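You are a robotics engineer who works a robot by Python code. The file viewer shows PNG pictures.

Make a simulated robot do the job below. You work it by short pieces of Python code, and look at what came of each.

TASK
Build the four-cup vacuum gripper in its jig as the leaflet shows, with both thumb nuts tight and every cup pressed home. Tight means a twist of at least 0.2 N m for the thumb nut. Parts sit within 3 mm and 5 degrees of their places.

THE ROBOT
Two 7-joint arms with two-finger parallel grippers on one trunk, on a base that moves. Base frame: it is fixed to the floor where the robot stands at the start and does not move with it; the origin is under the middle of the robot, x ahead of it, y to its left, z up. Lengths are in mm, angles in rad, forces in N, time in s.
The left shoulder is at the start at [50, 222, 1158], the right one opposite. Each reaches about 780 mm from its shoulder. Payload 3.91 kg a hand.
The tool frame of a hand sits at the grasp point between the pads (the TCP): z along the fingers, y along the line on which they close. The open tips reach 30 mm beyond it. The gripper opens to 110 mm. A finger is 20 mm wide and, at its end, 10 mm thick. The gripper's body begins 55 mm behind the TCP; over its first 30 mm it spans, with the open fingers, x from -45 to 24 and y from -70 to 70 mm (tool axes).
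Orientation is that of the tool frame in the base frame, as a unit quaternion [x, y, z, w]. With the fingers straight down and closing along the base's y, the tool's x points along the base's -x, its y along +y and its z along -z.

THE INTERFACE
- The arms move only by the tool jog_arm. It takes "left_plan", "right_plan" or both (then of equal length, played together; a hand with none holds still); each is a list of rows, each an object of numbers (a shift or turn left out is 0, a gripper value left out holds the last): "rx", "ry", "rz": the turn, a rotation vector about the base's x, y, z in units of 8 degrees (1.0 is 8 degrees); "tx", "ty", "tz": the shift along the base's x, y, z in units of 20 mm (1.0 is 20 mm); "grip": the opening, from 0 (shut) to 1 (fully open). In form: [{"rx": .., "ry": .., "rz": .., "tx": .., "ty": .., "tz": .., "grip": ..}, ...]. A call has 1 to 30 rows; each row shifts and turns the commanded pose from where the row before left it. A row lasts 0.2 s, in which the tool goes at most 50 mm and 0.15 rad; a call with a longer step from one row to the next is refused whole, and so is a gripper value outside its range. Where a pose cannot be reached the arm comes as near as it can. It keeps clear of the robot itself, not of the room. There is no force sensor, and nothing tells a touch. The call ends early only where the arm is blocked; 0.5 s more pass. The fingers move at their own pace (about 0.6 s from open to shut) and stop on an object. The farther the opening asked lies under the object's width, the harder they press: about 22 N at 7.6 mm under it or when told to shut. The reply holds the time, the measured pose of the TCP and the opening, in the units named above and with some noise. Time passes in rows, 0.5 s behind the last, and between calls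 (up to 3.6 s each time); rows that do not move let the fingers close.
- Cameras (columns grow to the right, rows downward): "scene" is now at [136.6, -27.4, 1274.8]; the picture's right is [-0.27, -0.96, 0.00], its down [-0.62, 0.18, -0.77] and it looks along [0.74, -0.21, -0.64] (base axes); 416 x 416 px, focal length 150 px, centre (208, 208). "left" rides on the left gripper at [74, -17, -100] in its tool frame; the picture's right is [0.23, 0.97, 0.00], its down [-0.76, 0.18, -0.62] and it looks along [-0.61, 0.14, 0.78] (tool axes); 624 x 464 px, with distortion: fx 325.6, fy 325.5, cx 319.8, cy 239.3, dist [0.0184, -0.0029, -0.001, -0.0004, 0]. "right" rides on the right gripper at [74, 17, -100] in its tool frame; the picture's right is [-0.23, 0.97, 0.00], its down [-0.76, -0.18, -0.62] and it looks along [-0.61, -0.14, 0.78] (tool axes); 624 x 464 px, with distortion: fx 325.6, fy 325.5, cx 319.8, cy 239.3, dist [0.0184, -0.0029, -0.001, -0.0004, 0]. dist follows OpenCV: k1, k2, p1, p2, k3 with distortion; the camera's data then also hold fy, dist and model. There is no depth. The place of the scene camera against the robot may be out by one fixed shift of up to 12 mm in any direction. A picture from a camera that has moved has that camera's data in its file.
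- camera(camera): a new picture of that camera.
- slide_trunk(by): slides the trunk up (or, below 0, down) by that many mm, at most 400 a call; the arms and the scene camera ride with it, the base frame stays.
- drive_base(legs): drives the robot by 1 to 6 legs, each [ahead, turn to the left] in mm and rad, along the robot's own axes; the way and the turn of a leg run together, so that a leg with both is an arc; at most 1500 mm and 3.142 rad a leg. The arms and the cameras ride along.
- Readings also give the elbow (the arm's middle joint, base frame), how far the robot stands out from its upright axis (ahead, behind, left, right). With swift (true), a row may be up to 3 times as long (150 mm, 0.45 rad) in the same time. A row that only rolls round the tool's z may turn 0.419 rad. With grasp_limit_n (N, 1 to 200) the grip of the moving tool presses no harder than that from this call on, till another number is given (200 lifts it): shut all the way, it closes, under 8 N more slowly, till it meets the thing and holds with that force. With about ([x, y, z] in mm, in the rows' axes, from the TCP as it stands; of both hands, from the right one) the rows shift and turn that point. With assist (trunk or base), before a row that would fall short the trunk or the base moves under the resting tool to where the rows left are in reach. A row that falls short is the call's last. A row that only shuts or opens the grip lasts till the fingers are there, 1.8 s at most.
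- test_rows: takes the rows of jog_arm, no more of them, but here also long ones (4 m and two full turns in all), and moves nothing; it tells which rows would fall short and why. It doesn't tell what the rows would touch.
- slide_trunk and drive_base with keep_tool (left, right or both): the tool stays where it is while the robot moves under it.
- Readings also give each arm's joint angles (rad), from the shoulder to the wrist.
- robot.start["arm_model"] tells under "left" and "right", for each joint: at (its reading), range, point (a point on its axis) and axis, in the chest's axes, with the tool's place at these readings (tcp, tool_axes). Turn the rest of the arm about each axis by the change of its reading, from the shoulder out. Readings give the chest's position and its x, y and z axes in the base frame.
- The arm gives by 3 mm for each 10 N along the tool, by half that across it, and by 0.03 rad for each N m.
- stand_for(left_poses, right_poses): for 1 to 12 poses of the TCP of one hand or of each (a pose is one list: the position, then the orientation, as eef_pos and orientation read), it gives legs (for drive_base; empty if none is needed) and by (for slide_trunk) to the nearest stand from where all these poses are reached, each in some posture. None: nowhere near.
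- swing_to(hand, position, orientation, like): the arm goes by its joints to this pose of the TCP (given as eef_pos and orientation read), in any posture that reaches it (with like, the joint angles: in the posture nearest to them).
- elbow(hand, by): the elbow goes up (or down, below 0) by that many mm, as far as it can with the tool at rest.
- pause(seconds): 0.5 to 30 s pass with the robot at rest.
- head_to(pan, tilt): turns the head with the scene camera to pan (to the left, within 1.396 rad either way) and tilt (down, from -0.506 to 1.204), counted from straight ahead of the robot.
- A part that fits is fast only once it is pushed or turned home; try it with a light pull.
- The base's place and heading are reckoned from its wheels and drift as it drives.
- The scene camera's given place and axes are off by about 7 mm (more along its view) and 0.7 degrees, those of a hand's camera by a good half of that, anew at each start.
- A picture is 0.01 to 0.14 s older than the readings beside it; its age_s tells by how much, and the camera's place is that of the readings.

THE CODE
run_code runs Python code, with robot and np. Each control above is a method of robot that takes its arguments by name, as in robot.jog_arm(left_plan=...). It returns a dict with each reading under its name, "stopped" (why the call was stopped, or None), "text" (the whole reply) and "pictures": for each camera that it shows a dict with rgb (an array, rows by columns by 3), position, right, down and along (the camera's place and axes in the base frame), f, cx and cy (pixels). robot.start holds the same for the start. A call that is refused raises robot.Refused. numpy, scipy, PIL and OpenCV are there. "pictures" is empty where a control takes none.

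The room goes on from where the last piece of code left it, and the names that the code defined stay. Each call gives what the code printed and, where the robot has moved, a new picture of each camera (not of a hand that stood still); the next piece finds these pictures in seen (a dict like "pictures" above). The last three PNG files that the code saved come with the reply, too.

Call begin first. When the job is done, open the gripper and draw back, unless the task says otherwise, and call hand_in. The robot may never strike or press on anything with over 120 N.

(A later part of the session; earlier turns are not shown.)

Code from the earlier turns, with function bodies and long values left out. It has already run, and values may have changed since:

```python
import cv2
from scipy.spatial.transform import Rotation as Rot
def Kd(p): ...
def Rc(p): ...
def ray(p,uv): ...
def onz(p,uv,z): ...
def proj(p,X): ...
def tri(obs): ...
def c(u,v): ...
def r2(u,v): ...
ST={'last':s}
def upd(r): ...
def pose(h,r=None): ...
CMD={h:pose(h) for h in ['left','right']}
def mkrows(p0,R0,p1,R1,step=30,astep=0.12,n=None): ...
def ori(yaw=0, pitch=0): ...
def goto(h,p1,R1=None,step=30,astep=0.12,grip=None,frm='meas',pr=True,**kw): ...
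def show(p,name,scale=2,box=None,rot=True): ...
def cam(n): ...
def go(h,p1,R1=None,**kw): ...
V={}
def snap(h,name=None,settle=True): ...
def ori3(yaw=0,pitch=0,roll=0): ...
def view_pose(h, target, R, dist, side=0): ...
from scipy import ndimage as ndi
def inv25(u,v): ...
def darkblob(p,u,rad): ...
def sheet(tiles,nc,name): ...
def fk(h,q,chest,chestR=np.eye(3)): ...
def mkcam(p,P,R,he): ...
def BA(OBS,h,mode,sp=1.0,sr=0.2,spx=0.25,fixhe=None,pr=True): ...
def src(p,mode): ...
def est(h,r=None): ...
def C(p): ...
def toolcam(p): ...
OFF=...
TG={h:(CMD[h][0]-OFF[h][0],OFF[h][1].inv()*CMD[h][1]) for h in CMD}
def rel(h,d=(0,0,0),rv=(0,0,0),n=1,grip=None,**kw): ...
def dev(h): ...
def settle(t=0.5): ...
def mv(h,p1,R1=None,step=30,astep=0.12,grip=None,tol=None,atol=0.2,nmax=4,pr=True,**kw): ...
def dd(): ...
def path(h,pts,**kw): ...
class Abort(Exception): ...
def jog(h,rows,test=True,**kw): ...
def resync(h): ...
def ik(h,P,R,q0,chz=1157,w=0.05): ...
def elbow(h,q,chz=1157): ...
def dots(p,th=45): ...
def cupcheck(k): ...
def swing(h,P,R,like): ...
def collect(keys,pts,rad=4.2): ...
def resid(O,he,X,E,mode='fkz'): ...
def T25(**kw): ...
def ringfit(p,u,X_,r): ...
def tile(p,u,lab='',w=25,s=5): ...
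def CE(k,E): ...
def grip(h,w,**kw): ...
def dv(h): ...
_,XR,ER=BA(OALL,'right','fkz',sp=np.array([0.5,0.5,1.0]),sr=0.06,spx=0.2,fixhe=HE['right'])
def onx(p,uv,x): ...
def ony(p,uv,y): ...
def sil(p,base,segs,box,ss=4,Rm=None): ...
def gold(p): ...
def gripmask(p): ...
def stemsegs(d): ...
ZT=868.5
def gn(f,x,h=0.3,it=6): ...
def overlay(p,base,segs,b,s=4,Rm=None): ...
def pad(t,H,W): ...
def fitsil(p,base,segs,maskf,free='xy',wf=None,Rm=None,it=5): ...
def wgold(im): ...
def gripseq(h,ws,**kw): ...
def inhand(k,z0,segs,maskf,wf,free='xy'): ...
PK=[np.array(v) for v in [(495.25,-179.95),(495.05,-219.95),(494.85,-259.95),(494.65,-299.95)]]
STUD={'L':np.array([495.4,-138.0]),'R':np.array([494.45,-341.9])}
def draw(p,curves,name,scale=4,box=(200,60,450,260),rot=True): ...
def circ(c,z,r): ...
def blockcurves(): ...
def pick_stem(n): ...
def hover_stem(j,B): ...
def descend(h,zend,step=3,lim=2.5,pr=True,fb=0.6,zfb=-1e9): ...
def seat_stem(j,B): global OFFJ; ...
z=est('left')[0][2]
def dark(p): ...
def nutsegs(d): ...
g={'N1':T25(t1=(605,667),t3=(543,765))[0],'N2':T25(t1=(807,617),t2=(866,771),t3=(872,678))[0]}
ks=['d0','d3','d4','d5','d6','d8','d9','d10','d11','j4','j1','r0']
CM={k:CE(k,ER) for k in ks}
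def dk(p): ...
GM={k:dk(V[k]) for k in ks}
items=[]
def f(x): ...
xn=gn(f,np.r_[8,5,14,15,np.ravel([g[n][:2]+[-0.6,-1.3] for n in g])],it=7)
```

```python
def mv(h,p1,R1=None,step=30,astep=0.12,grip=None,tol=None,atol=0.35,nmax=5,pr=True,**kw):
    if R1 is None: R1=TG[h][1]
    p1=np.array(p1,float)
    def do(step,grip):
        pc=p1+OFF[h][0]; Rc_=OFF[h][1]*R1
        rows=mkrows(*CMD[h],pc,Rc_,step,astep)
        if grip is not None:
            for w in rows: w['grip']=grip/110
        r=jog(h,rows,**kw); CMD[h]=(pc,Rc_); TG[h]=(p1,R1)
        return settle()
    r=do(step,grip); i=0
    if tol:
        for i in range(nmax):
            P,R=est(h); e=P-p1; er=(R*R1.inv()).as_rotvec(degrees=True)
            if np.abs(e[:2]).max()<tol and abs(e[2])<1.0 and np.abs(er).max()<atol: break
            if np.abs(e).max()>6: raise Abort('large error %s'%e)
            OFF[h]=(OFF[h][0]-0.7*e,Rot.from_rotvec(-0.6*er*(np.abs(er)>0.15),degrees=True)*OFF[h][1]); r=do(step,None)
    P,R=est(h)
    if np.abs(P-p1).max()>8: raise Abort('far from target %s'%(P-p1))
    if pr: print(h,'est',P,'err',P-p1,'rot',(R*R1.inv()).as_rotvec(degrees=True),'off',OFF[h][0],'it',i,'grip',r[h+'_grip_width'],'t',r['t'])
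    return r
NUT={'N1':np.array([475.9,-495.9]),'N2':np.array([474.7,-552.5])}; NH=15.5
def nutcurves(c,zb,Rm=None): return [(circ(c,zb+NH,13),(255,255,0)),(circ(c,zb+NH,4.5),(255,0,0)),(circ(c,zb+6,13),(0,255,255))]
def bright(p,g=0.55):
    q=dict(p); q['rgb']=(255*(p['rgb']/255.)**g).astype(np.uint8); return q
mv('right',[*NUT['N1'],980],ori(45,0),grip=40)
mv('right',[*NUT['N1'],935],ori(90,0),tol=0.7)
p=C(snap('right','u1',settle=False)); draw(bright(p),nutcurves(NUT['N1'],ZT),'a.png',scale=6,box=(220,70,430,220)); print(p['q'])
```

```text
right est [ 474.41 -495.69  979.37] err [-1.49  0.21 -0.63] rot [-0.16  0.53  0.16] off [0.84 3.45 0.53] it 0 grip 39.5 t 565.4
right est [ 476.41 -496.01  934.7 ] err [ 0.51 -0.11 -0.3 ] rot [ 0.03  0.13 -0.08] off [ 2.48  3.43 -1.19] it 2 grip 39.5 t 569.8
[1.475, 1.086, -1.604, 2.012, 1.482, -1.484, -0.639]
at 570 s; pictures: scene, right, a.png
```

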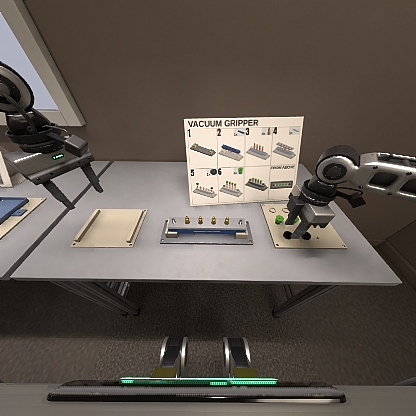

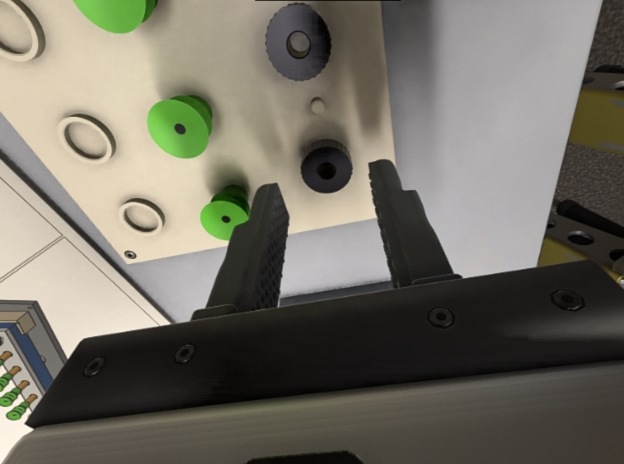

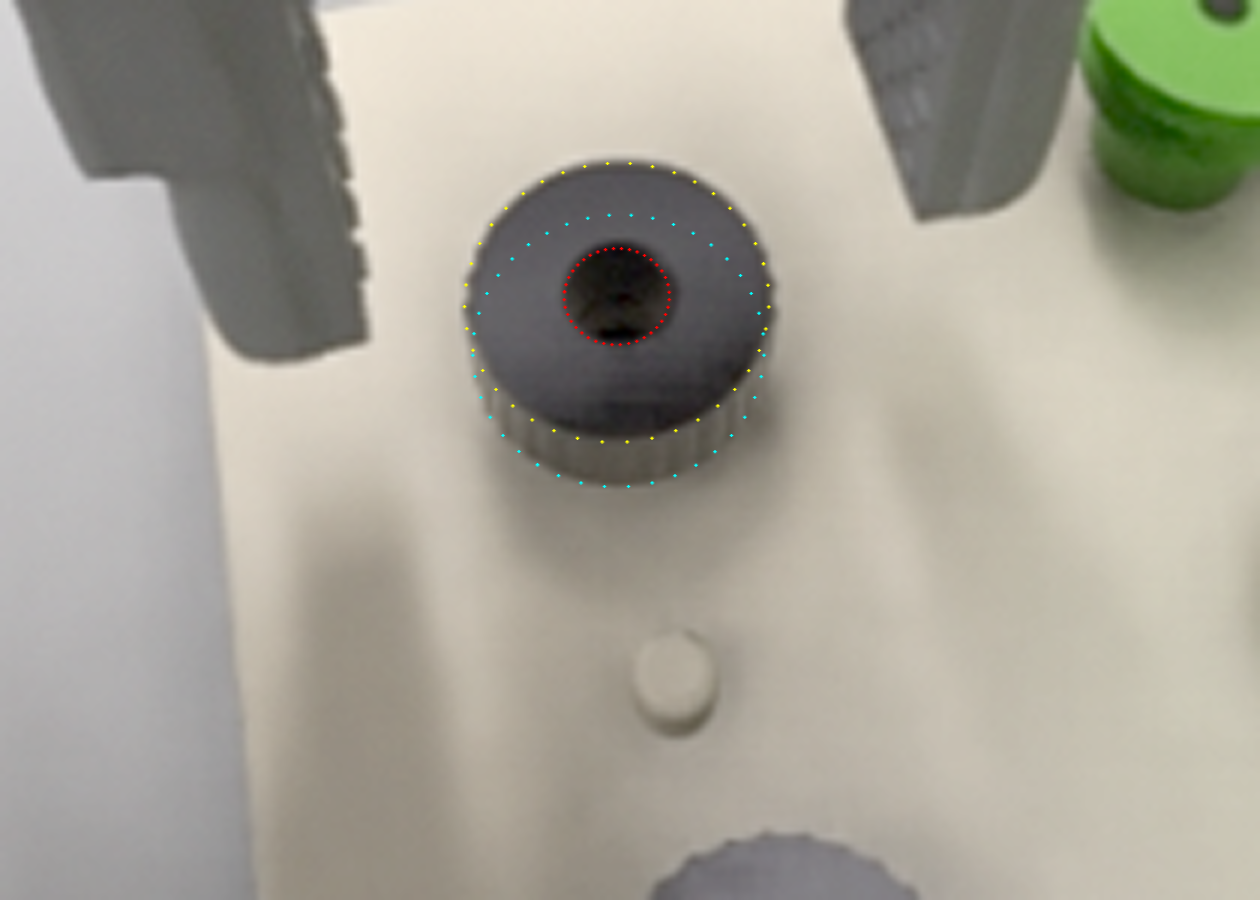

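```python
def circfit(p,c,z,r,sign=1,rng_=3,it=4,sel=None,fitr=True):
    """fit a flat circle at height z to brightness edges; sign=+1: brighter outside"""
    im=cv2.GaussianBlur(np.sqrt(p['rgb'].astype(np.float32).mean(2)),(0,0),0.7)
    x=np.array([c[0],c[1],r],float); A=np.linspace(0,2*np.pi,72,endpoint=False)
    if sel is not None: A=A[sel(A)]
    U=np.c_[np.cos(A),np.sin(A),0*A]
    for i in range(it):
        ts=np.linspace(-rng_,rng_,41)*(0.6**i)
        prof=np.array([ndi.map_coordinates(im,proj(p,U*(x[2]+t+0.25)+[x[0],x[1],z])[:,::-1].T,order=1)-ndi.map_coordinates(im,proj(p,U*(x[2]+t-0.25)+[x[0],x[1],z])[:,::-1].T,order=1) for t in ts])*sign
        j=prof.argmax(0); w=np.clip(prof.max(0),0,np.percentile(prof.max(0),60)); e=ts[j]
        J=np.c_[U[:,:2],np.ones(len(A))] if fitr else U[:,:2]
        for k in range(4):
            d=np.linalg.lstsq(J*w[:,None],e*w,rcond=None)[0]; w=w/np.sqrt(1+((e-J@d)/0.3)**2)
        x[:len(d)]+=d
    return x
x=circfit(p,NUT['N1'],ZT+NH,4.6); print(x)
mv('right',[x[0],x[1],903],step=8,tol=0.6)
p=C(snap('right','u2',settle=False)); x=circfit(p,NUT['N1'],ZT+NH,4.6); print(x,x[:2]-est('right')[0][:2]); cupcheck('u2')
gripseq('right',[34,30,26,22,18,0]); zg=est('right')[0][2]-ZT
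mv('right',[*TG['right'][0][:2],975],step=12)
p=toolcam(snap('right','u3',settle=False)); x=circfit(p,[0,0],zg-NH,4.6); print('in hand',x,zg)
draw(bright(p),[(circ(x,zg-NH,13),(255,255,0)),(circ(x,zg-NH,x[2]),(255,0,0))],'a.png',scale=6,box=(220,110,430,260))
```

```text
[ 476.11 -495.66    4.64]
right est [ 476.34 -495.97  903.16] err [ 0.23 -0.31  0.16] rot [ 0.06  0.02 -0.11] off [ 3.2   3.44 -0.12] it 1 grip 39.5 t 572.6
[ 476.43 -495.83    4.38] [0.09 0.14]
1 [ 1.24 -0.08 -0.46]
0 [ 1.34  0.47 -0.45]
right grip 24.9 dv [ 0.23 -0.31  0.16  0.06  0.02 -0.11]
right est [ 476.66 -496.44  974.73] err [ 0.55 -0.78 -0.27] rot [ 0.01  0.02 -0.11] off [ 3.2   3.44 -0.12] it 0 grip 24.9 t 576.8
in hand [-1.79 -0.37  3.91] 34.65589666998858
at 577 s; pictures: scene, right, a.png
```

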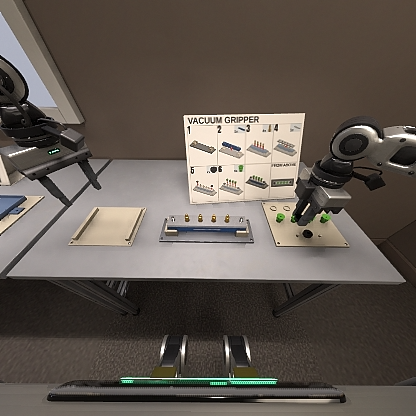

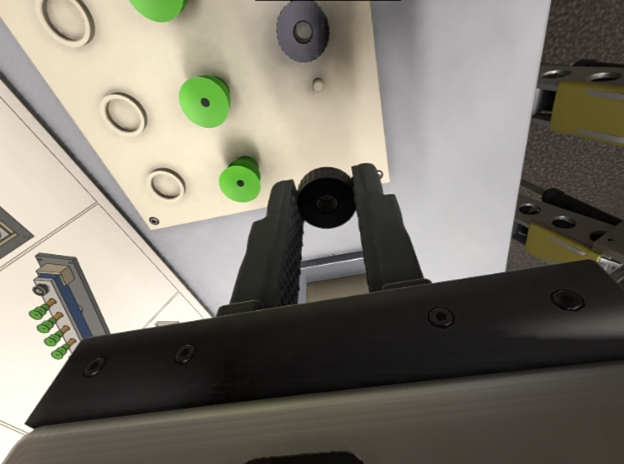

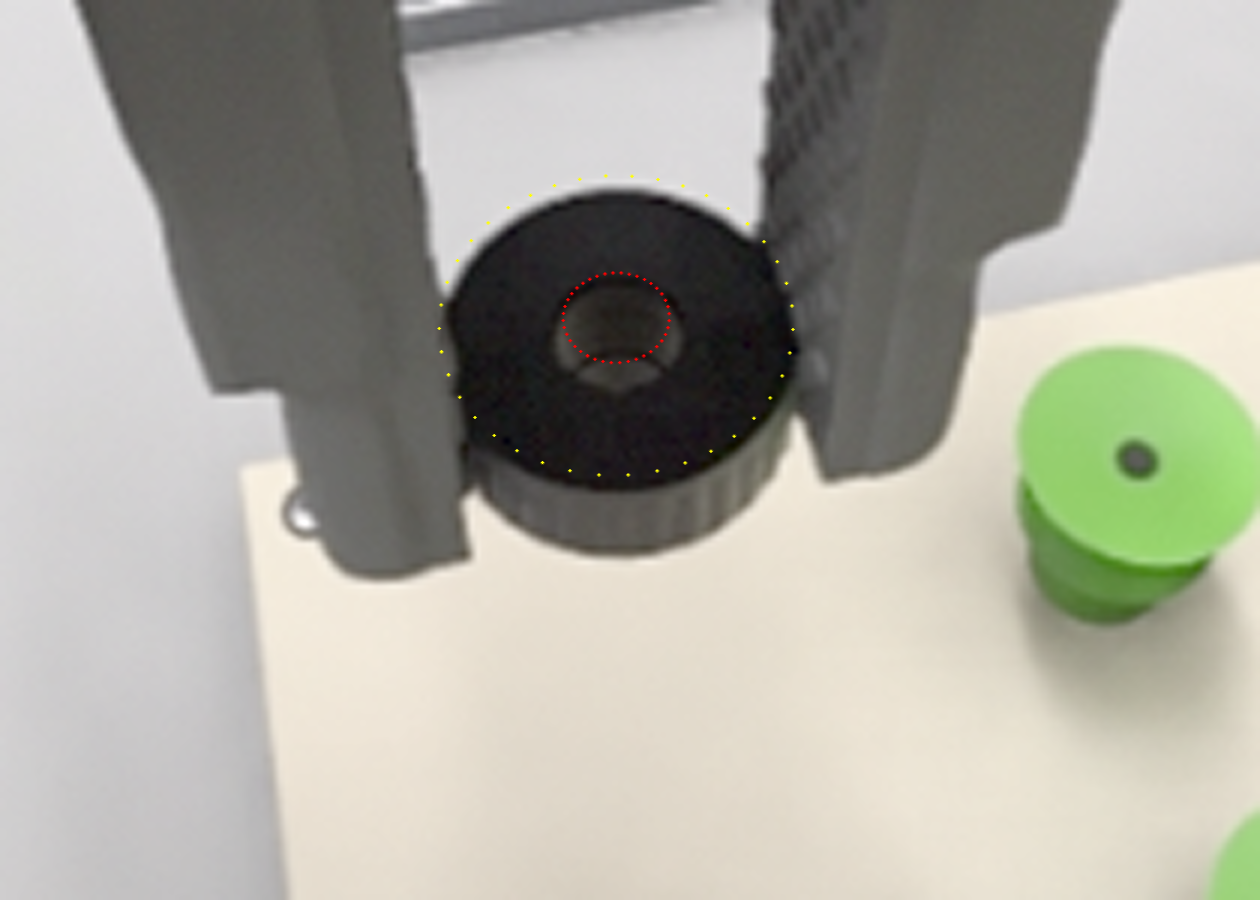

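```python
selrim=lambda A:(np.abs(np.cos(A))>0.55)
def nut_inhand(k,ztop):
    p=toolcam(V[k]); x=circfit(p,[0,0],ztop,12.9,sel=selrim,fitr=False,rng_=2.5); return x
NZ=zg; xN=nut_inhand('u3',NZ-NH); print(xN)
draw(bright(toolcam(V['u3'])),[(circ(xN,NZ-NH,13),(255,255,0)),(circ(xN,NZ-NH,4.6),(255,0,0))],'a.png',scale=6,box=(220,110,430,260))
mv('right',[480,-450,1000],ori(90,0),pr=False)
mv('right',[*STUD['R'],1010],ori(60,0),pr=False)
mv('right',[*STUD['L'],1010],ori(0,0))
print(ST['last']['text'])
for yw,pt,P in [(-60,45,[440,-30,965]),(-75,45,[465,-20,965]),(-45,45,[410,-40,965])]:
    print(yw,robot.test_rows(left_plan=mkrows(*CMD['left'],P,ori(yw,pt)))['text'][:300])
```

```text
[-0.37 -0.25 12.9 ]
right est [ 497.96 -138.1  1010.46] err [ 2.56 -0.1   0.46] rot [-0.01 -0.15  0.08] off [ 3.2   3.44 -0.12] it 0 grip 24.9 t 583.2
t: 583.2
left_eef_pos: [479.0, 64.0, 1050.4]
left_orientation: [-0.5, 0.866, 0.0, -0.001]
left_grip_width: 59.9
left_joint angles: [1.712, 1.157, -1.468, 1.936, -1.433, 1.768, -1.306]
left_elbow: [268.7, 246.5, 1183.8]
right_eef_pos: [495.9, -135.3, 1011.9]
right_orientation: [-0.004, 1.0, 0.0, 0.001]
right_grip_width: 24.9
right_joint angles: [1.665, -0.075, -1.55, 1.319, 1.656, -1.607, 1.395]
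right_elbow: [428.9, -417.6, 1189.5]
trunk travel left (down, up): [-400.0, 82.0]
robot x, y, heading: [81.6, -240.3, 0.007]
stands out: [459.0, 293.0, 551.0, 293.0]
chest position: [82.9, -237.5, 1160.0]
chest axes: [[1.0, 0.0053, 0.0], [-0.0053, 1.0, 0.0], [0.0, 0.0, 1.0]]
head pan, tilt: [0.002, 0.799]
-60 left hand would fall short: row 17, 18, 19 (row 17: joint 7 at its end (1 is at the shoulder); short by 5.0 mm and 0.087 rad; another posture of the arm reaches the last pose; with assist the robot looks for a place from which the rows are in reach)
-75 left hand would fall short: row 16, 17, 18, 19, 20, 21 (row 16: joint 7 at its end (1 is at the shoulder); short by 5.0 mm and 0.122 rad; another posture of the arm reaches the last pose; with assist the robot looks for a place from which the rows are in reach)
-45 left hand would fall short: row 12, 13, 14, 15, 16 (row 12: joint 4 at its end (1 is at the shoulder); short by 9.0 mm and 0.105 rad; the last pose is in reach with the trunk moved by 50.0 mm; with assist the robot looks for a place from which the rows are in reach)
at 583 s; pictures: scene, right, a.png
```

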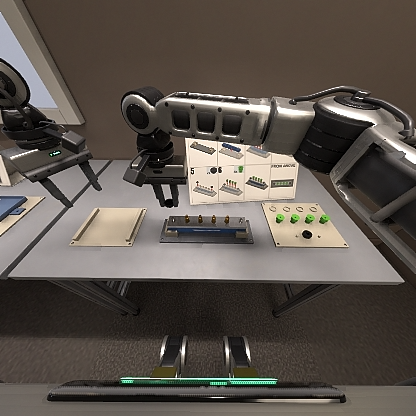

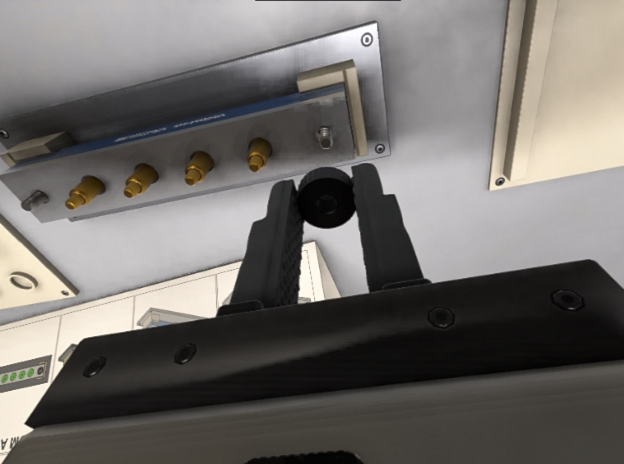

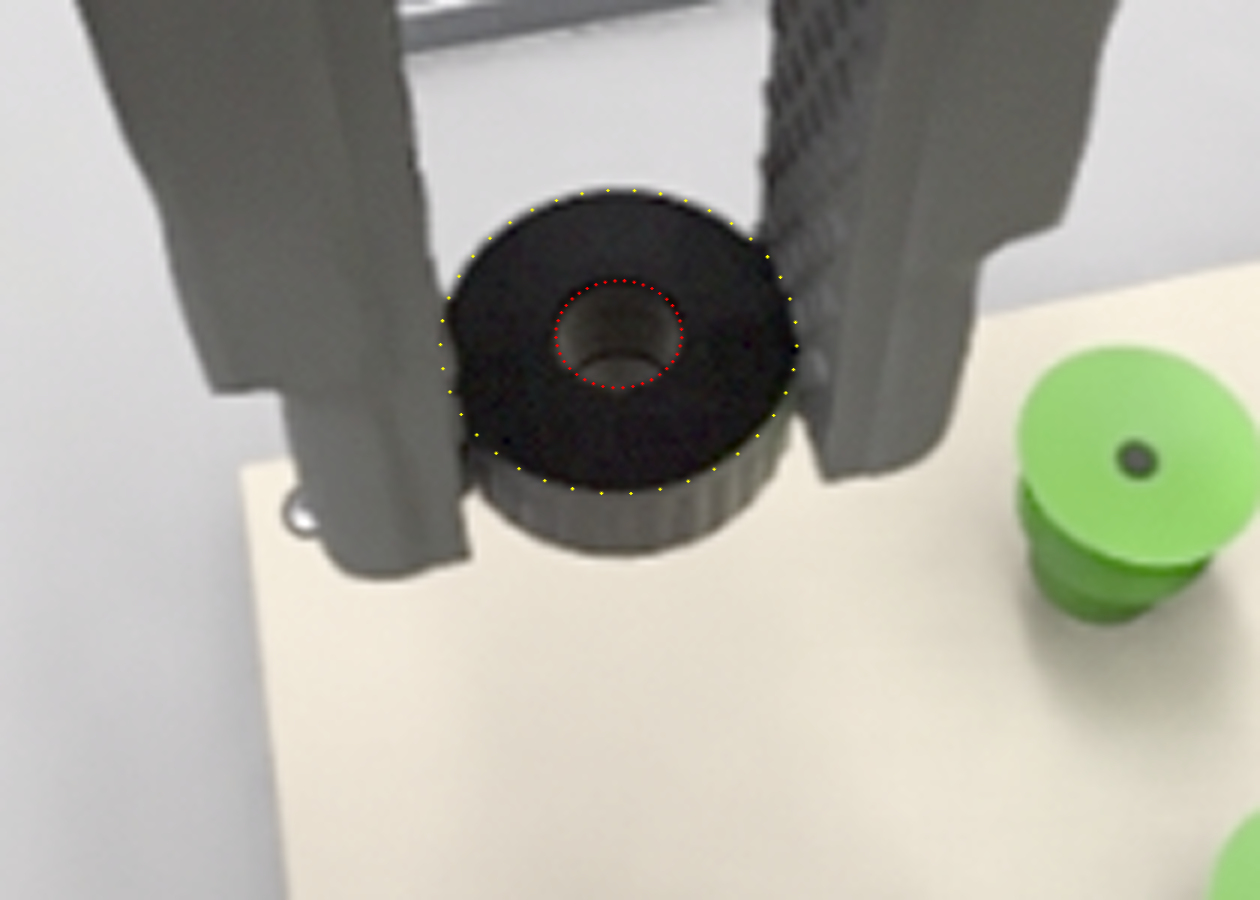

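```python
qL=np.array(ST['last']['left_joint angles']); qf=qL.copy(); qf[4]+=np.pi; qf[5]*=-1; qf[6]=0
for P,yw,pt in [([430,170,1100],0,0),([430,170,1100],-45,10),([480,20,965],-85,45),([480,-10,965],-85,45),([470,-200,985],-70,45),([430,-200,965],-50,45)]:
    q,e,m=ik('left',np.array(P,float),ori(yw,pt),qf); print(P,q,round(e,2),m.min().round(2),elbow('left',q))
mv('left',[430,170,1100],ori(0,0),grip=110)
q,e,m=ik('left',np.array([430,170,1100.]),ori(-45,10),qf)
swing('left',[430,170,1100],ori(-45,10),q)
```

```text
[430, 170, 1100] [ 1.83  1.45 -1.39  1.9   1.75 -1.97  0.49] 0.0 0.04 [ 187.79  277.05 1174.79]
[430, 170, 1100] [ 1.81  1.55 -1.36  1.92  1.81 -1.82 -0.35] 0.0 0.18 [ 159.03  281.24 1167.44]
[480, 20, 965] [ 1.32  1.38 -1.48  1.87  2.22 -1.07 -1.23] 0.0 0.64 [ 208.2   272.59 1139.75]
[480, -10, 965] [ 1.29  1.33 -1.44  1.93  2.16 -1.02 -1.13] 0.0 0.59 [ 220.95  268.64 1134.52]
[470, -200, 985] [ 1.28  0.87 -1.39  2.21  1.31 -0.86  0.12] 0.0 0.3 [ 332.72  199.61 1101.51]
[430, -200, 965] [ 1.09  0.82 -1.35  2.47  0.72 -1.14  0.79] 0.0 0.05 [ 328.33  188.62 1059.96]
left est [ 431.25  170.06 1100.02] err [1.25 0.06 0.02] rot [ 0.14 -0.36 -0.22] off [-0.32  0.95 -2.81] it 0 grip 109.9 t 586.0
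t: 591.8
left_eef_pos: [430.2, 168.7, 1100.0]
left_orientation: [0.382, 0.92, -0.033, 0.079]
left_grip_width: 109.9
left_joint angles: [1.607, 1.527, -1.152, 1.915, 1.799, -1.838, -0.346]
left_elbow: [160.9, 282.8, 1163.4]
right_eef_pos: [496.2, -135.4, 1012.0]
right_orientation: [-0.004, 1.0, 0.0, 0.001]
right_grip_width: 24.9
right_joint angles: [1.677, -0.075, -1.552, 1.318, 1.67, -1.607, 1.393]
right_elbow: [428.9, -417.6, 1189.5]
trunk travel left (down, up): [-400.0, 82.0]
robot x, y, heading: [81.6, -240.3, 0.007]
stands out: [459.0, 293.0, 577.0, 293.0]
chest position: [83.5, -238.7, 1156.5]
chest axes: [[1.0, 0.0052, -0.0002], [-0.0052, 1.0, 0.0001], [0.0002, -0.0001, 1.0]]
head pan, tilt: [0.002, 0.799]
dev [ 3.29 -1.63  0.38  0.2   0.23 -0.36]
at 592 s; pictures: scene, left
```

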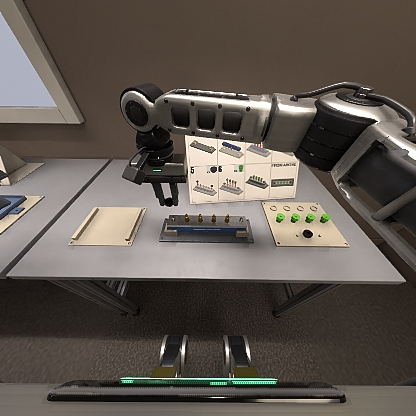

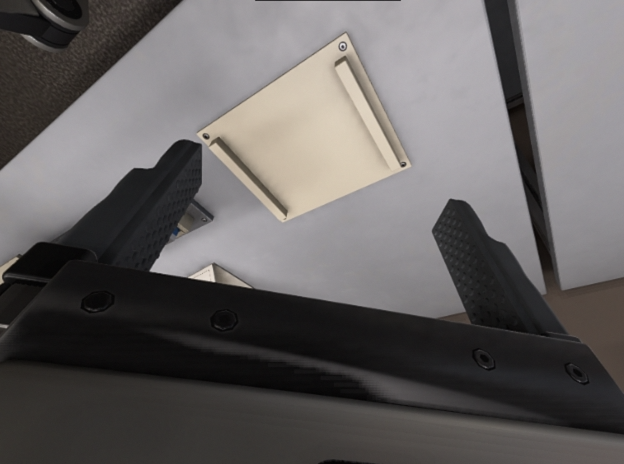

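```python
mv('left',[480,80,1020],ori(-90,40))
mv('left',[490,15,955],ori(-90,50))
OFF['right']=(np.array([1.0,3.4,-0.3]),OFF['right'][1])
mv('right',[*STUD['L'],985],ori(0,0),tol=0.6)
p=C(snap('right','u4',settle=False))
def studcurves(): return [(circ(c,928.5,3.2),(255,0,0)) for c in STUD.values()]+[(circ(c,914.4,5.3),(255,255,0)) for c in STUD.values()]+[(circ(c,914.4,7.3),(255,255,0)) for c in PK]
draw(bright(p,0.8),studcurves(),'a.png',scale=6,box=(220,90,430,240))
p=snap('left','w0',settle=False); show(p,'b.png',2.5,(0,0,624,330))
```

```text
left est [ 478.75   79.85 1021.15] err [-1.25 -0.15  1.15] rot [-0.26 -0.35  0.2 ] off [-3.29  1.63 -0.38] it 0 grip 109.9 t 594.8
left est [488.82  16.31 955.32] err [-1.18  1.31  0.32] rot [-0.1  -0.09  0.18] off [-3.29  1.63 -0.38] it 0 grip 109.9 t 596.6
right est [ 495.9  -137.62  985.02] err [0.5  0.38 0.02] rot [-0.15 -0.1   0.2 ] off [ 1.   3.4 -0.3] it 0 grip 24.9 t 597.7
at 598 s; pictures: scene, right, left, a.png, b.png
```

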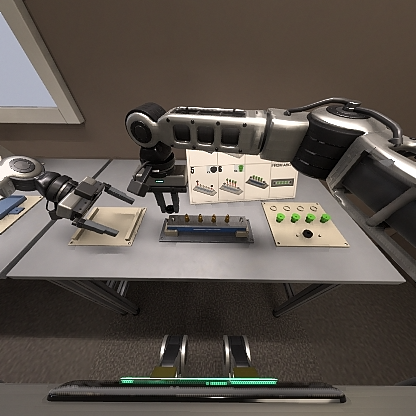

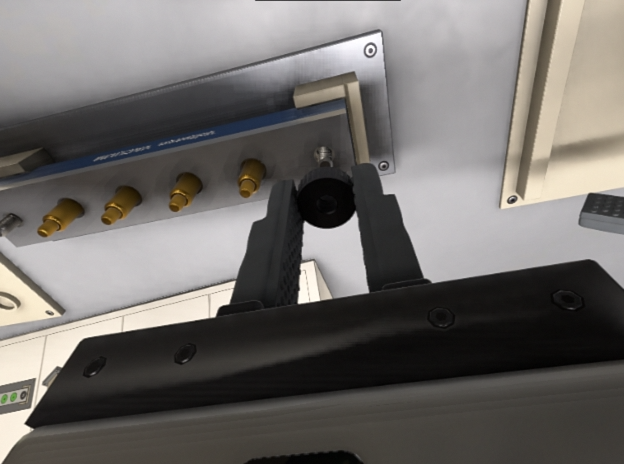

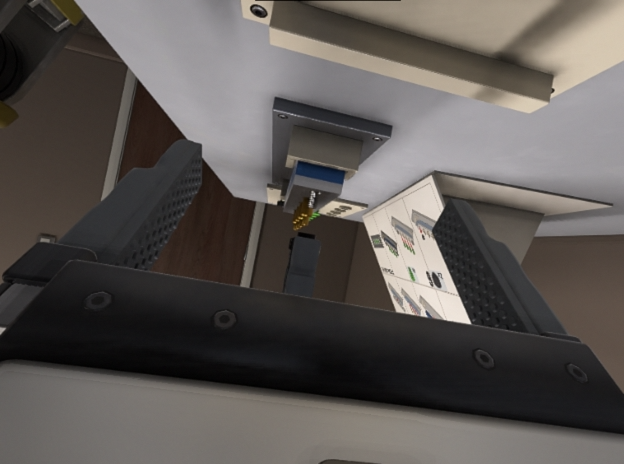

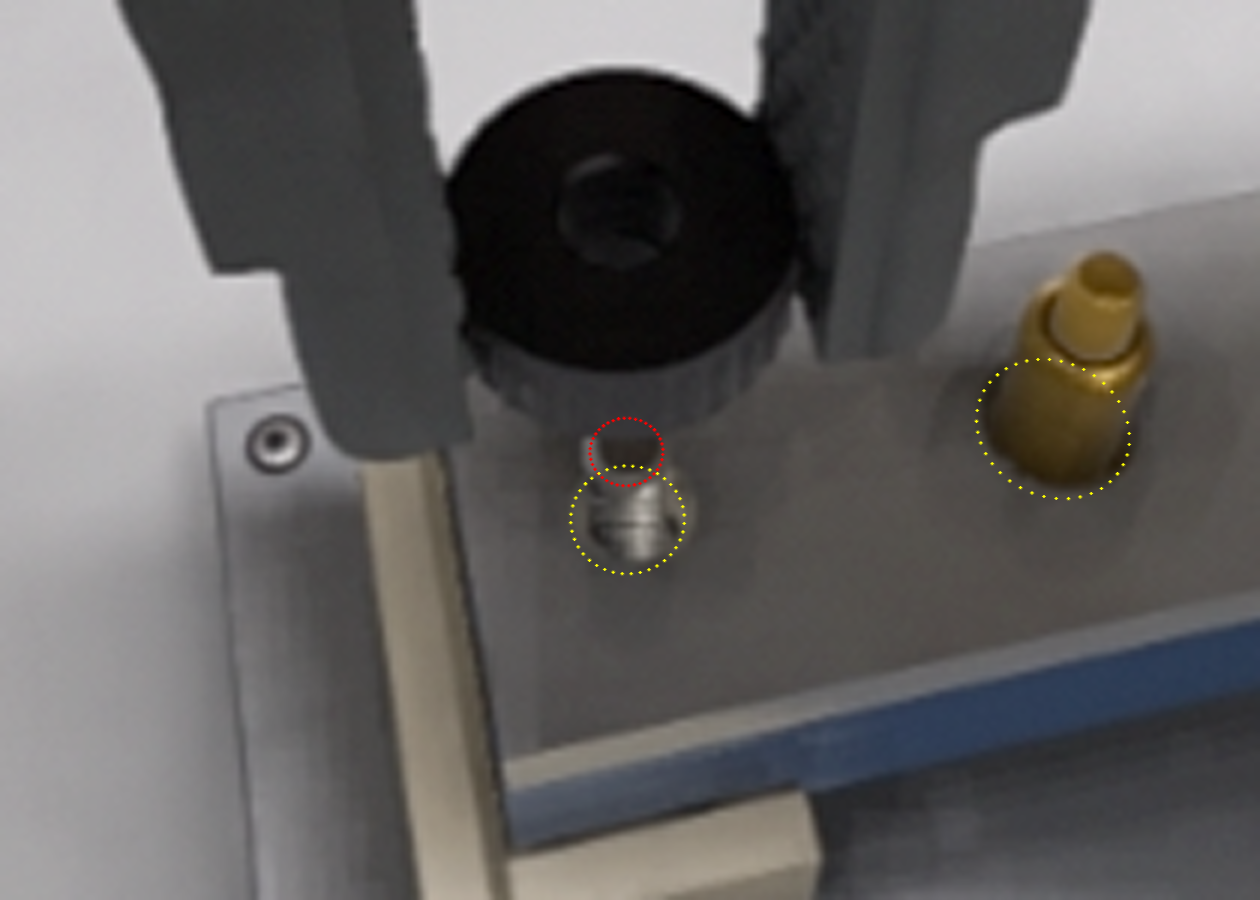

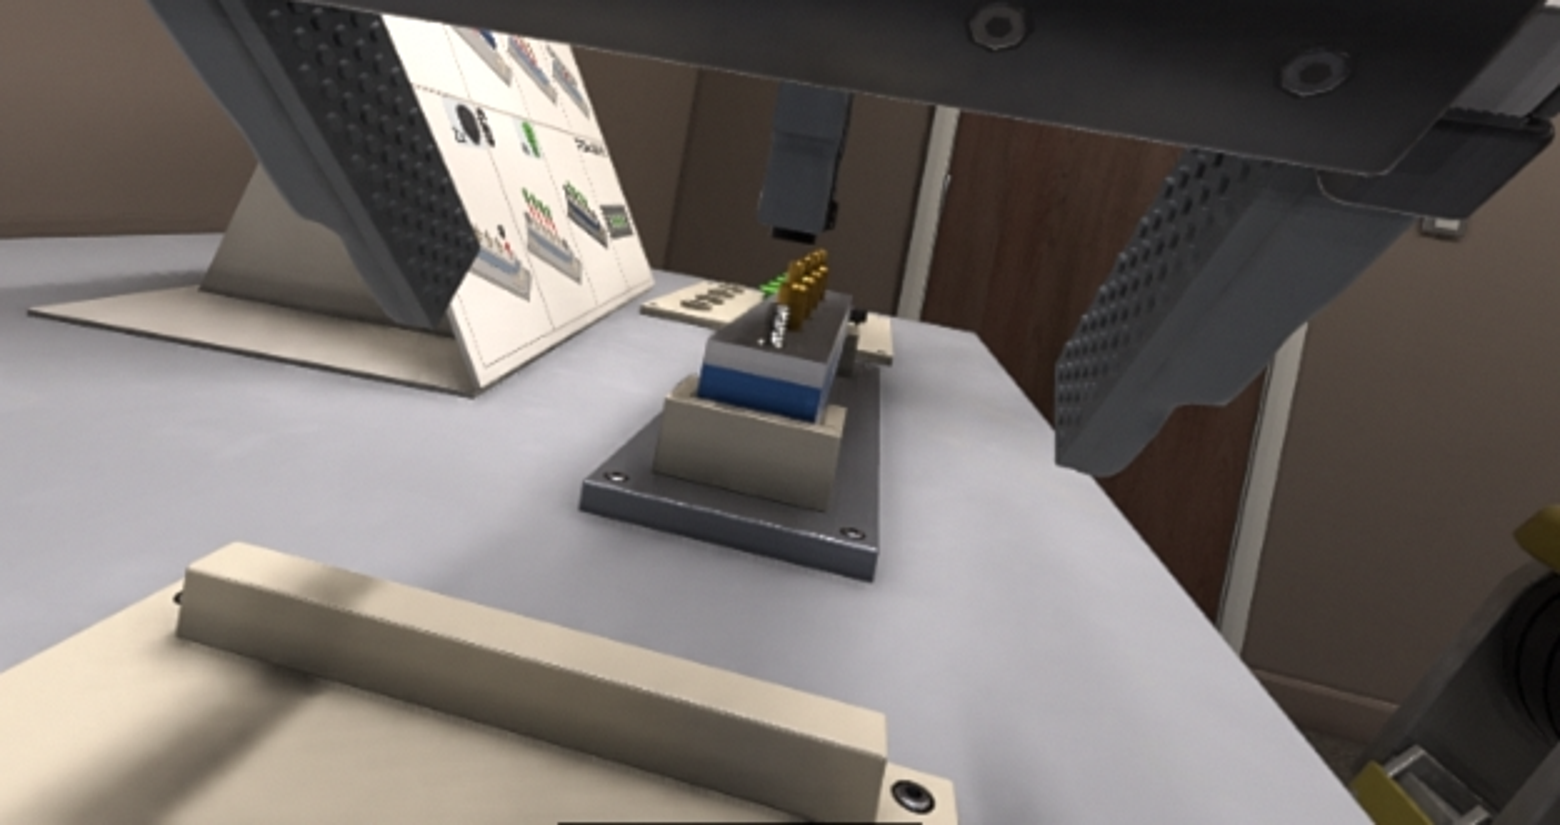

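```python
YAW={'v':0.0}
def roll(h,deg,dz=0,per=None,dxy=(0,0),**kw):
    """deg>0: counter-clockwise seen from above; about the commanded tool axis"""
    P,R=CMD[h]; ax=-R.apply([0,0,1.])
    per=per or (8.0 if (dz or np.any(dxy)) else 18.0); n=int(np.ceil(abs(deg)/per))
    v=ax*deg/n/8
    rows=[dict(rx=float(v[0]),ry=float(v[1]),rz=float(v[2])) for i in range(n)]
    if dz or np.any(dxy):
        for w in rows: w.update(tz=float(dz/n/20),tx=float(dxy[0]/n/20),ty=float(dxy[1]/n/20))
    for i in range(0,n,30):
        ch=rows[i:i+30]; r=jog(h,ch,**kw); f_=len(ch)/n
        CMD[h]=(CMD[h][0]+np.r_[dxy,dz]*f_,Rot.from_rotvec(ax*deg*f_,degrees=True)*CMD[h][1])
        TG[h]=(TG[h][0]+np.array([0,0,dz*f_]),Rot.from_euler('z',deg*f_,degrees=True)*TG[h][1]); OFF[h]=(OFF[h][0]+np.r_[dxy,0]*f_,CMD[h][1]*TG[h][1].inv())
        YAW['v']+=deg*f_
    return settle()
def J7(h='right'): return ST['last'][h+'_joint angles'][6]
for a in [90,90,60]:
    roll('right',a); print(YAW,dv('right'),ST['last']['right_joint angles'],ST['last']['chest position'])
    p=C(snap('right','u5_%d'%YAW['v'],settle=False))
sheet([draw(bright(C(k),0.8),studcurves(),None,scale=6,box=(280,120,380,210)) for k in ['u5_90','u5_180','u5_240']],3,'a.png')
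```

```text
{'v': 90.0} [ 0.87  0.08 -0.94  0.08  0.15 -0.32] [1.6, -0.072, -1.56, 1.332, 1.6, -1.585, -0.161] [83.5, -237.6, 1160.3]
{'v': 180.0} [ 0.3   0.03  0.16 -0.1  -0.16 -0.33] [1.578, -0.073, -1.536, 1.337, 1.567, -1.607, -1.726] [84.5, -237.4, 1162.3]
{'v': 240.0} [ 0.24 -0.82 -0.08 -0.   -0.43 -0.17] [1.58, -0.068, -1.541, 1.346, 1.566, -1.6, -2.772] [84.4, -237.4, 1162.8]
at 603 s; pictures: scene, right, a.png
```

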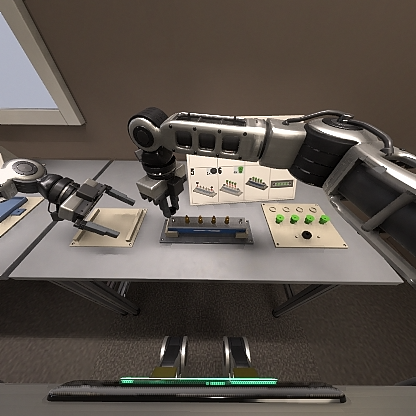

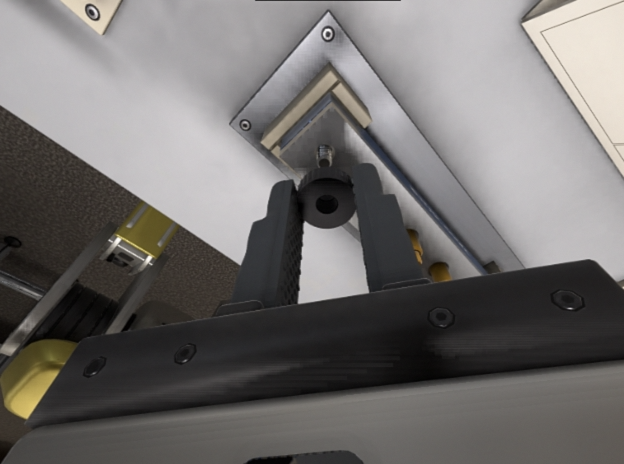

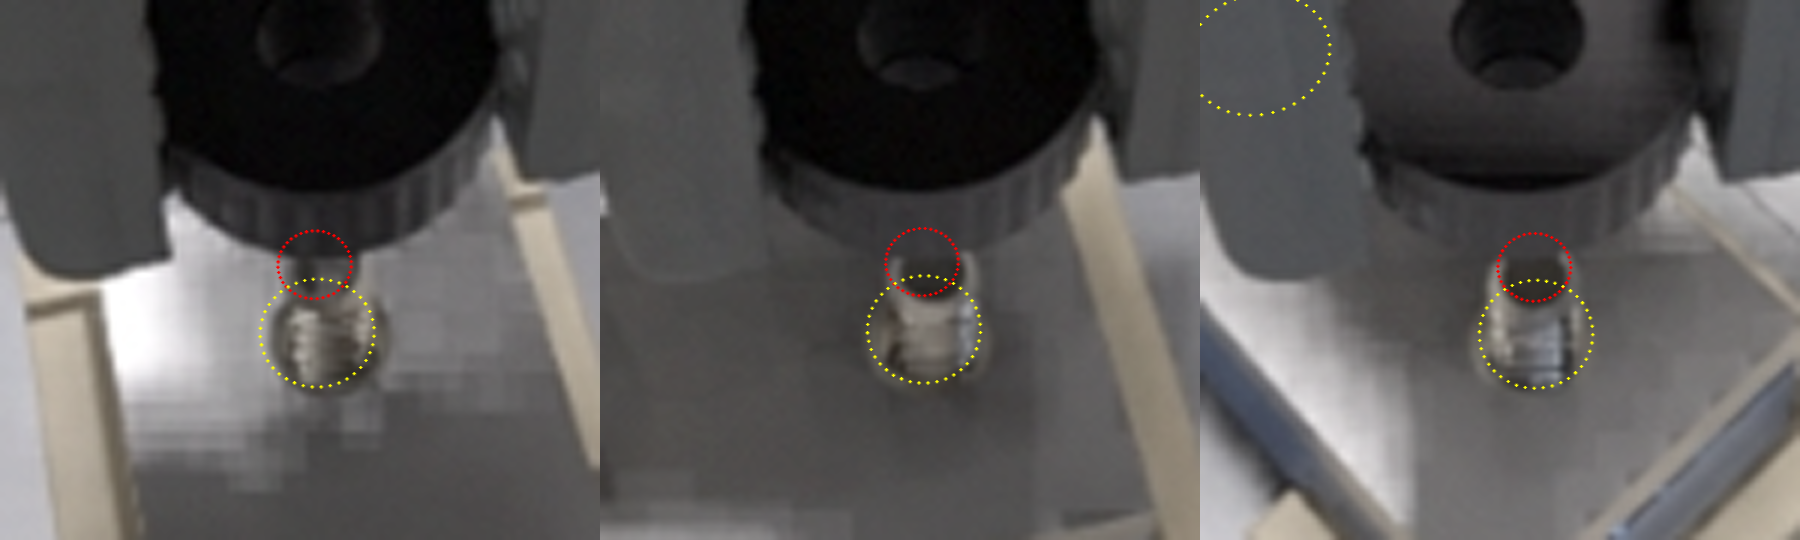

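```python
STUD['L']=np.array([496.1,-137.65])
Rn=ori(YAW['v'],0); tgt=STUD['L']-Rn.apply([xN[0],xN[1],0])[:2]; print(tgt)
mv('right',[*tgt,970],Rn,step=6,tol=0.45,atol=0.25)
def wl(name=None,lab=''):
    p=snap('left',None,settle=False); t=cv2.resize(bright(p,0.7)['rgb'][160:260,265:365],None,fx=5,fy=5,interpolation=cv2.INTER_CUBIC)[::-1,::-1].copy(); cv2.putText(t,lab,(4,20),0,0.7,(255,0,0),2); return t
def wr(lab=''):
    p=snap('right',None,settle=False); t=cv2.resize(bright(p,0.5)['rgb'][145:245,276:376],None,fx=5,fy=5,interpolation=cv2.INTER_CUBIC)[::-1,::-1].copy(); cv2.putText(t,lab,(4,20),0,0.7,(255,0,0),2); return t
ts=[wl(),wr()]
ok=descend('right',948,step=2.2,lim=1.5,fb=0.5,zfb=964)
ts+=[wl(),wr()]; sheet(ts,2,'a.png')
```

```text
[ 496.5  -137.45]
right est [ 497.03 -138.02  969.29] err [ 0.53 -0.57 -0.71] rot [-0.02  0.05 -0.24] off [ 0.62  3.4  -1.34] it 4 grip 24.9 t 609.3
z 967.8 [-0.2  -0.7  -0.54 -0.1   0.09 -0.29]
z 965.6 [ 0.11 -0.64 -0.31 -0.08 -0.01 -0.29]
z 963.4 [-0.58  0.67 -0.51 -0.05  0.13 -0.23]
z 961.2 [ 0.21  0.42  0.35 -0.08  0.04 -0.34]
z 959.0 [-0.29  0.29 -1.46 -0.12  0.15 -0.33]
z 956.8 [-0.42  0.57 -1.3  -0.04  0.16 -0.32]
z 954.6 [-0.23  0.24 -1.07 -0.14  0.08 -0.31]
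z 952.4 [-0.41  0.88  0.15 -0.14  0.02 -0.26]
z 950.2 [-0.27  0.72  1.6  -0.15  0.13 -0.26]
contact at [ 496.23 -136.72  951.8 ]
at 618 s; pictures: scene, right, a.png
```

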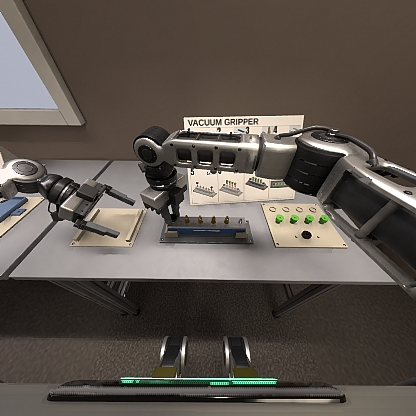

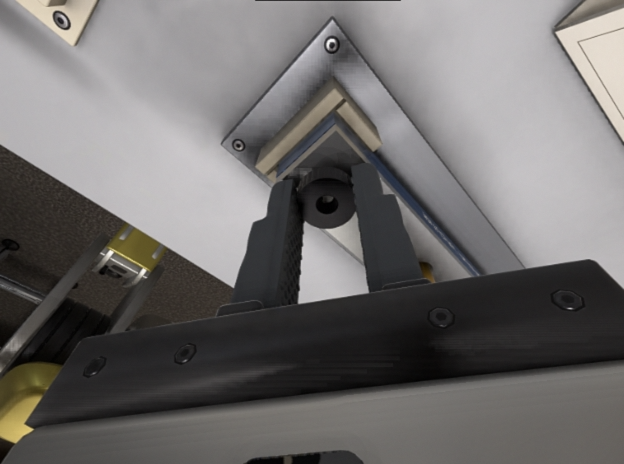

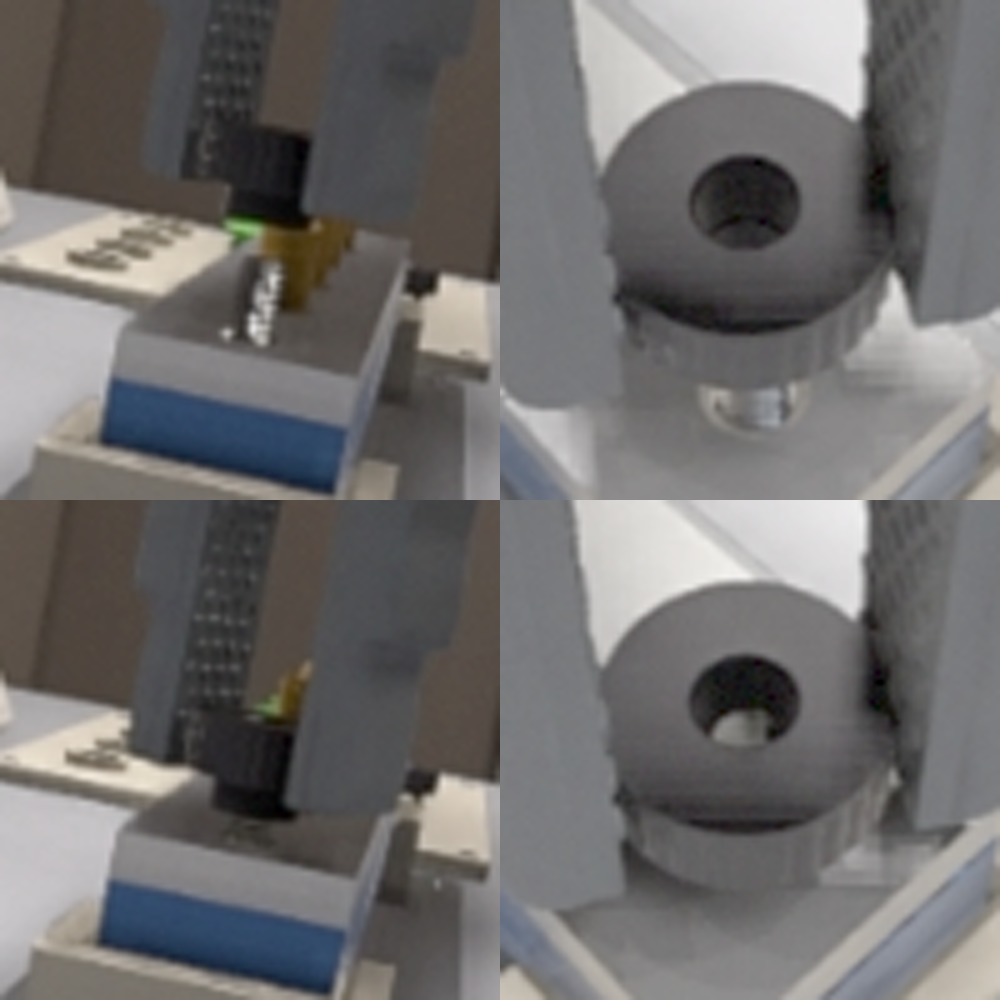

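```python
rel('right',(0,0,1.0),n=1)
ts=[];tl=[]
for i in range(4):
    roll('right',-80,dz=-0.25); print('yaw %.0f'%YAW['v'],'z %.2f'%est('right')[0][2],dv('right'),J7(),ST['last']['right_grip_width'])
    ts.append(wr('%.0f'%YAW['v'])); tl.append(wl())
sheet(ts+tl,4,'a.png')
```

```text
yaw 160 z 953.98 [ 0.73  0.34  3.03 -0.17  0.2  -0.15] -1.393 24.8
yaw 80 z 952.59 [ 0.29  0.04  1.89 -0.22  0.25 -0.04] 0.0 24.8
yaw 0 z 953.15 [0.15 0.62 2.7  0.02 0.24 0.08] 1.391 24.8
yaw -80 z 951.59 [ 0.1   0.62  1.39  0.15  0.06 -0.28] 2.789 24.8
at 630 s; pictures: scene, right, a.png
```

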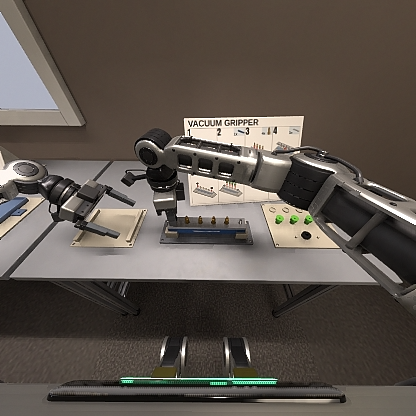

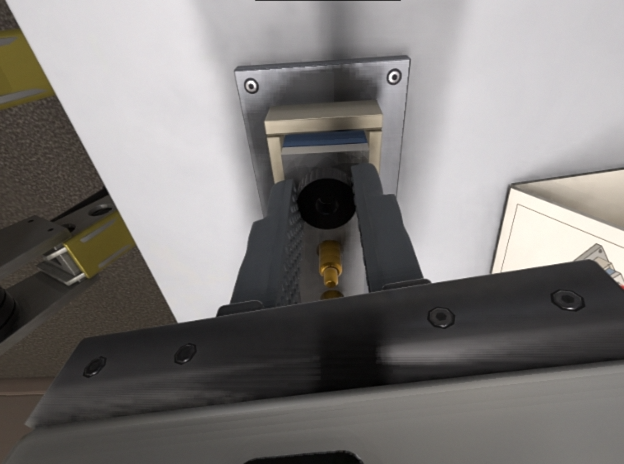

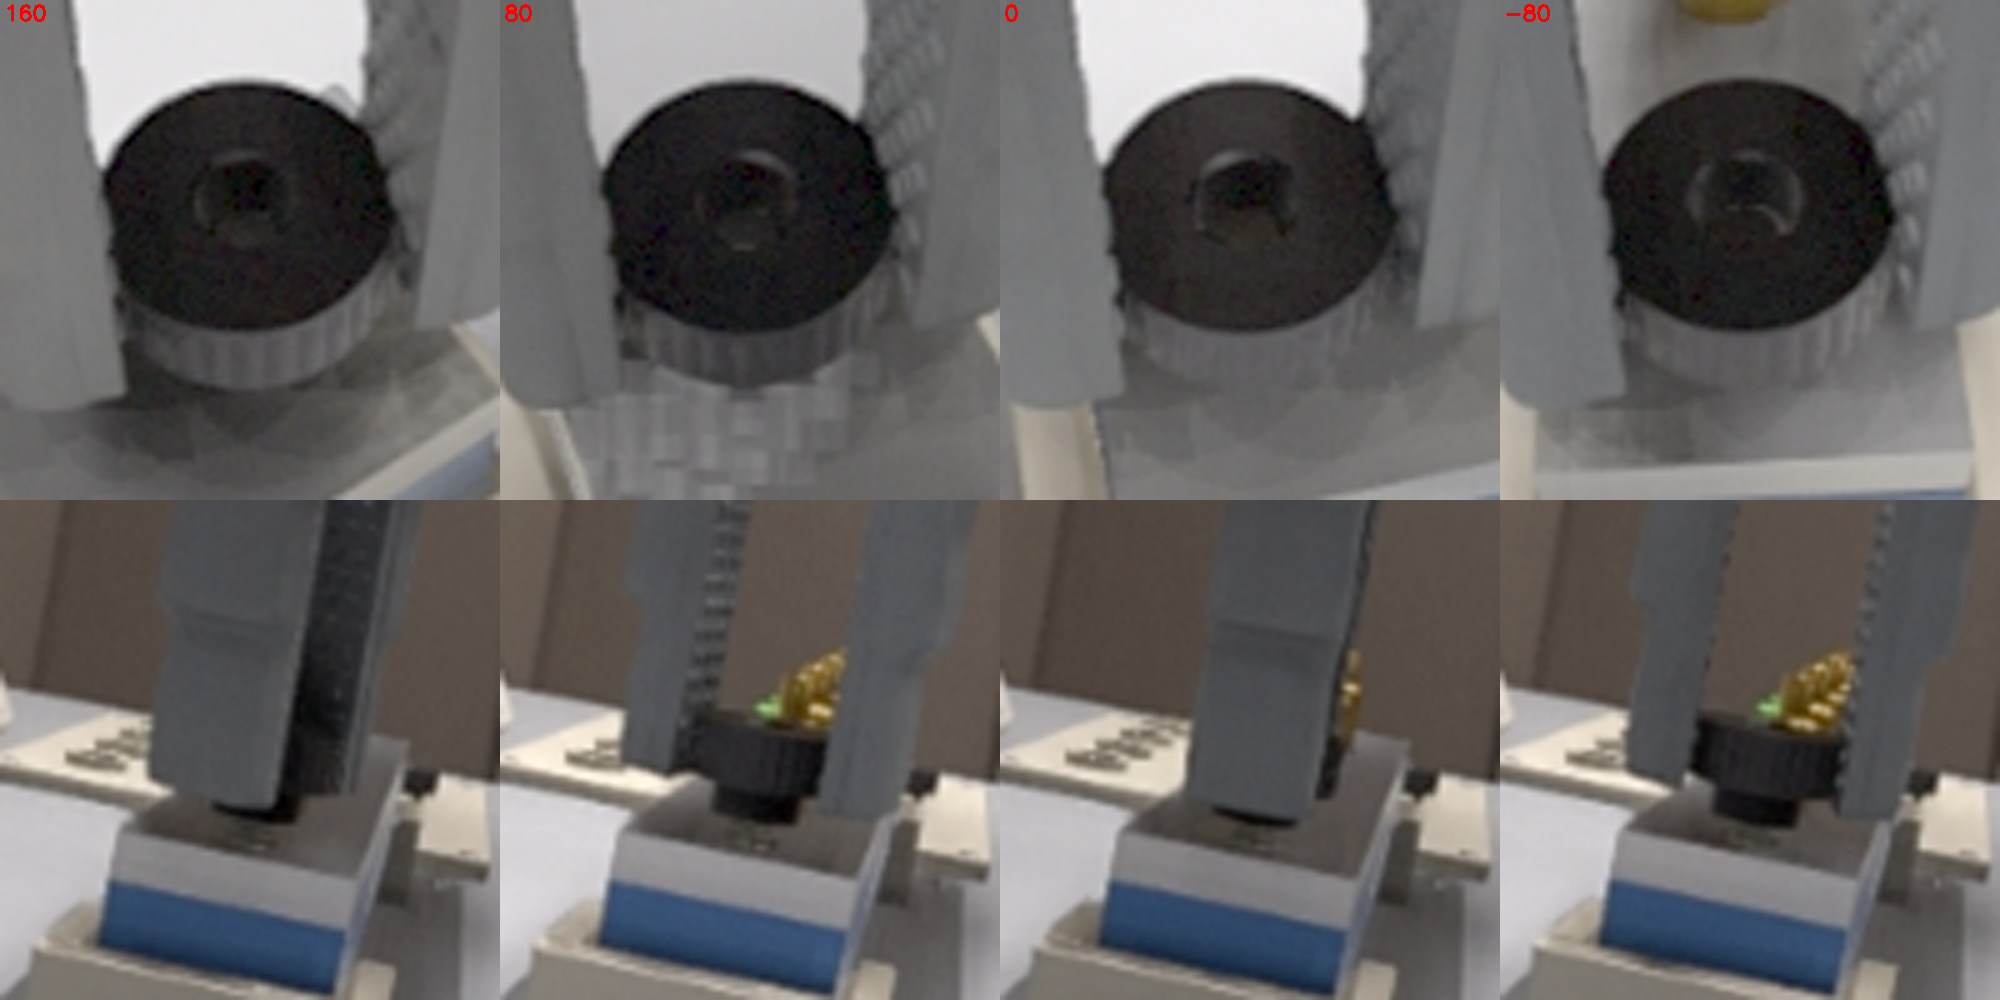

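```python
def regrip(back,dzup=1.2):
    rel('right',(0,0,dzup),n=1); gripseq('right',[30,36])
    roll('right',back); d=dv('right'); print('free dv',d)
    c_=np.r_[-0.8*d[:2],0]
    if np.abs(c_).max()>0.5:
        rel('right',c_+[0,0,2.5],n=1); rel('right',(0,0,-2.5),n=1); OFF['right']=(OFF['right'][0]+c_,OFF['right'][1]); TG['right']=(TG['right'][0]-c_,TG['right'][1]); settle(); print('corr dv',dv('right'))
    gripseq('right',[30,26,22,18,0])
def stroke(n=4,deg=80,dz=-0.3):
    ts=[wr('%.0f'%YAW['v'])];tl=[wl()]
    for i in range(n):
        roll('right',-deg,dz=dz); print('yaw %.0f'%YAW['v'],'z %.2f'%est('right')[0][2],dv('right'),J7(),ST['last']['right_grip_width'])
        ts.append(wr('%.0f'%YAW['v'])); tl.append(wl())
    sheet([cv2.resize(t,(400,400),interpolation=cv2.INTER_AREA) for t in ts+tl],n+1,'a.png')
regrip(320); stroke()
```

```text
right grip 35.8 dv [-0.26 -0.27 -1.11  0.04  0.15 -0.37]
free dv [-0.28  1.01 -1.21 -0.11 -0.09 -0.14]
corr dv [ 0.69 -0.51  0.11 -0.12 -0.03 -0.24]
right grip 25.2 dv [-0.02 -0.43 -0.6  -0.12  0.09 -0.18]
yaw 160 z 949.87 [ 0.28 -0.89 -1.23 -0.04  0.14 -0.03] -1.393 25.2
yaw 80 z 950.02 [-0.04  0.29 -0.78  0.01  0.29 -0.12] 0.003 25.2
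yaw 0 z 950.35 [-0.06 -0.22 -0.15  0.33  0.19 -0.11] 1.395 25.2
yaw -80 z 950.66 [ 0.23 -0.5   0.46  0.05  0.07  0.02] 2.78 25.2
at 652 s; pictures: scene, a.png
```

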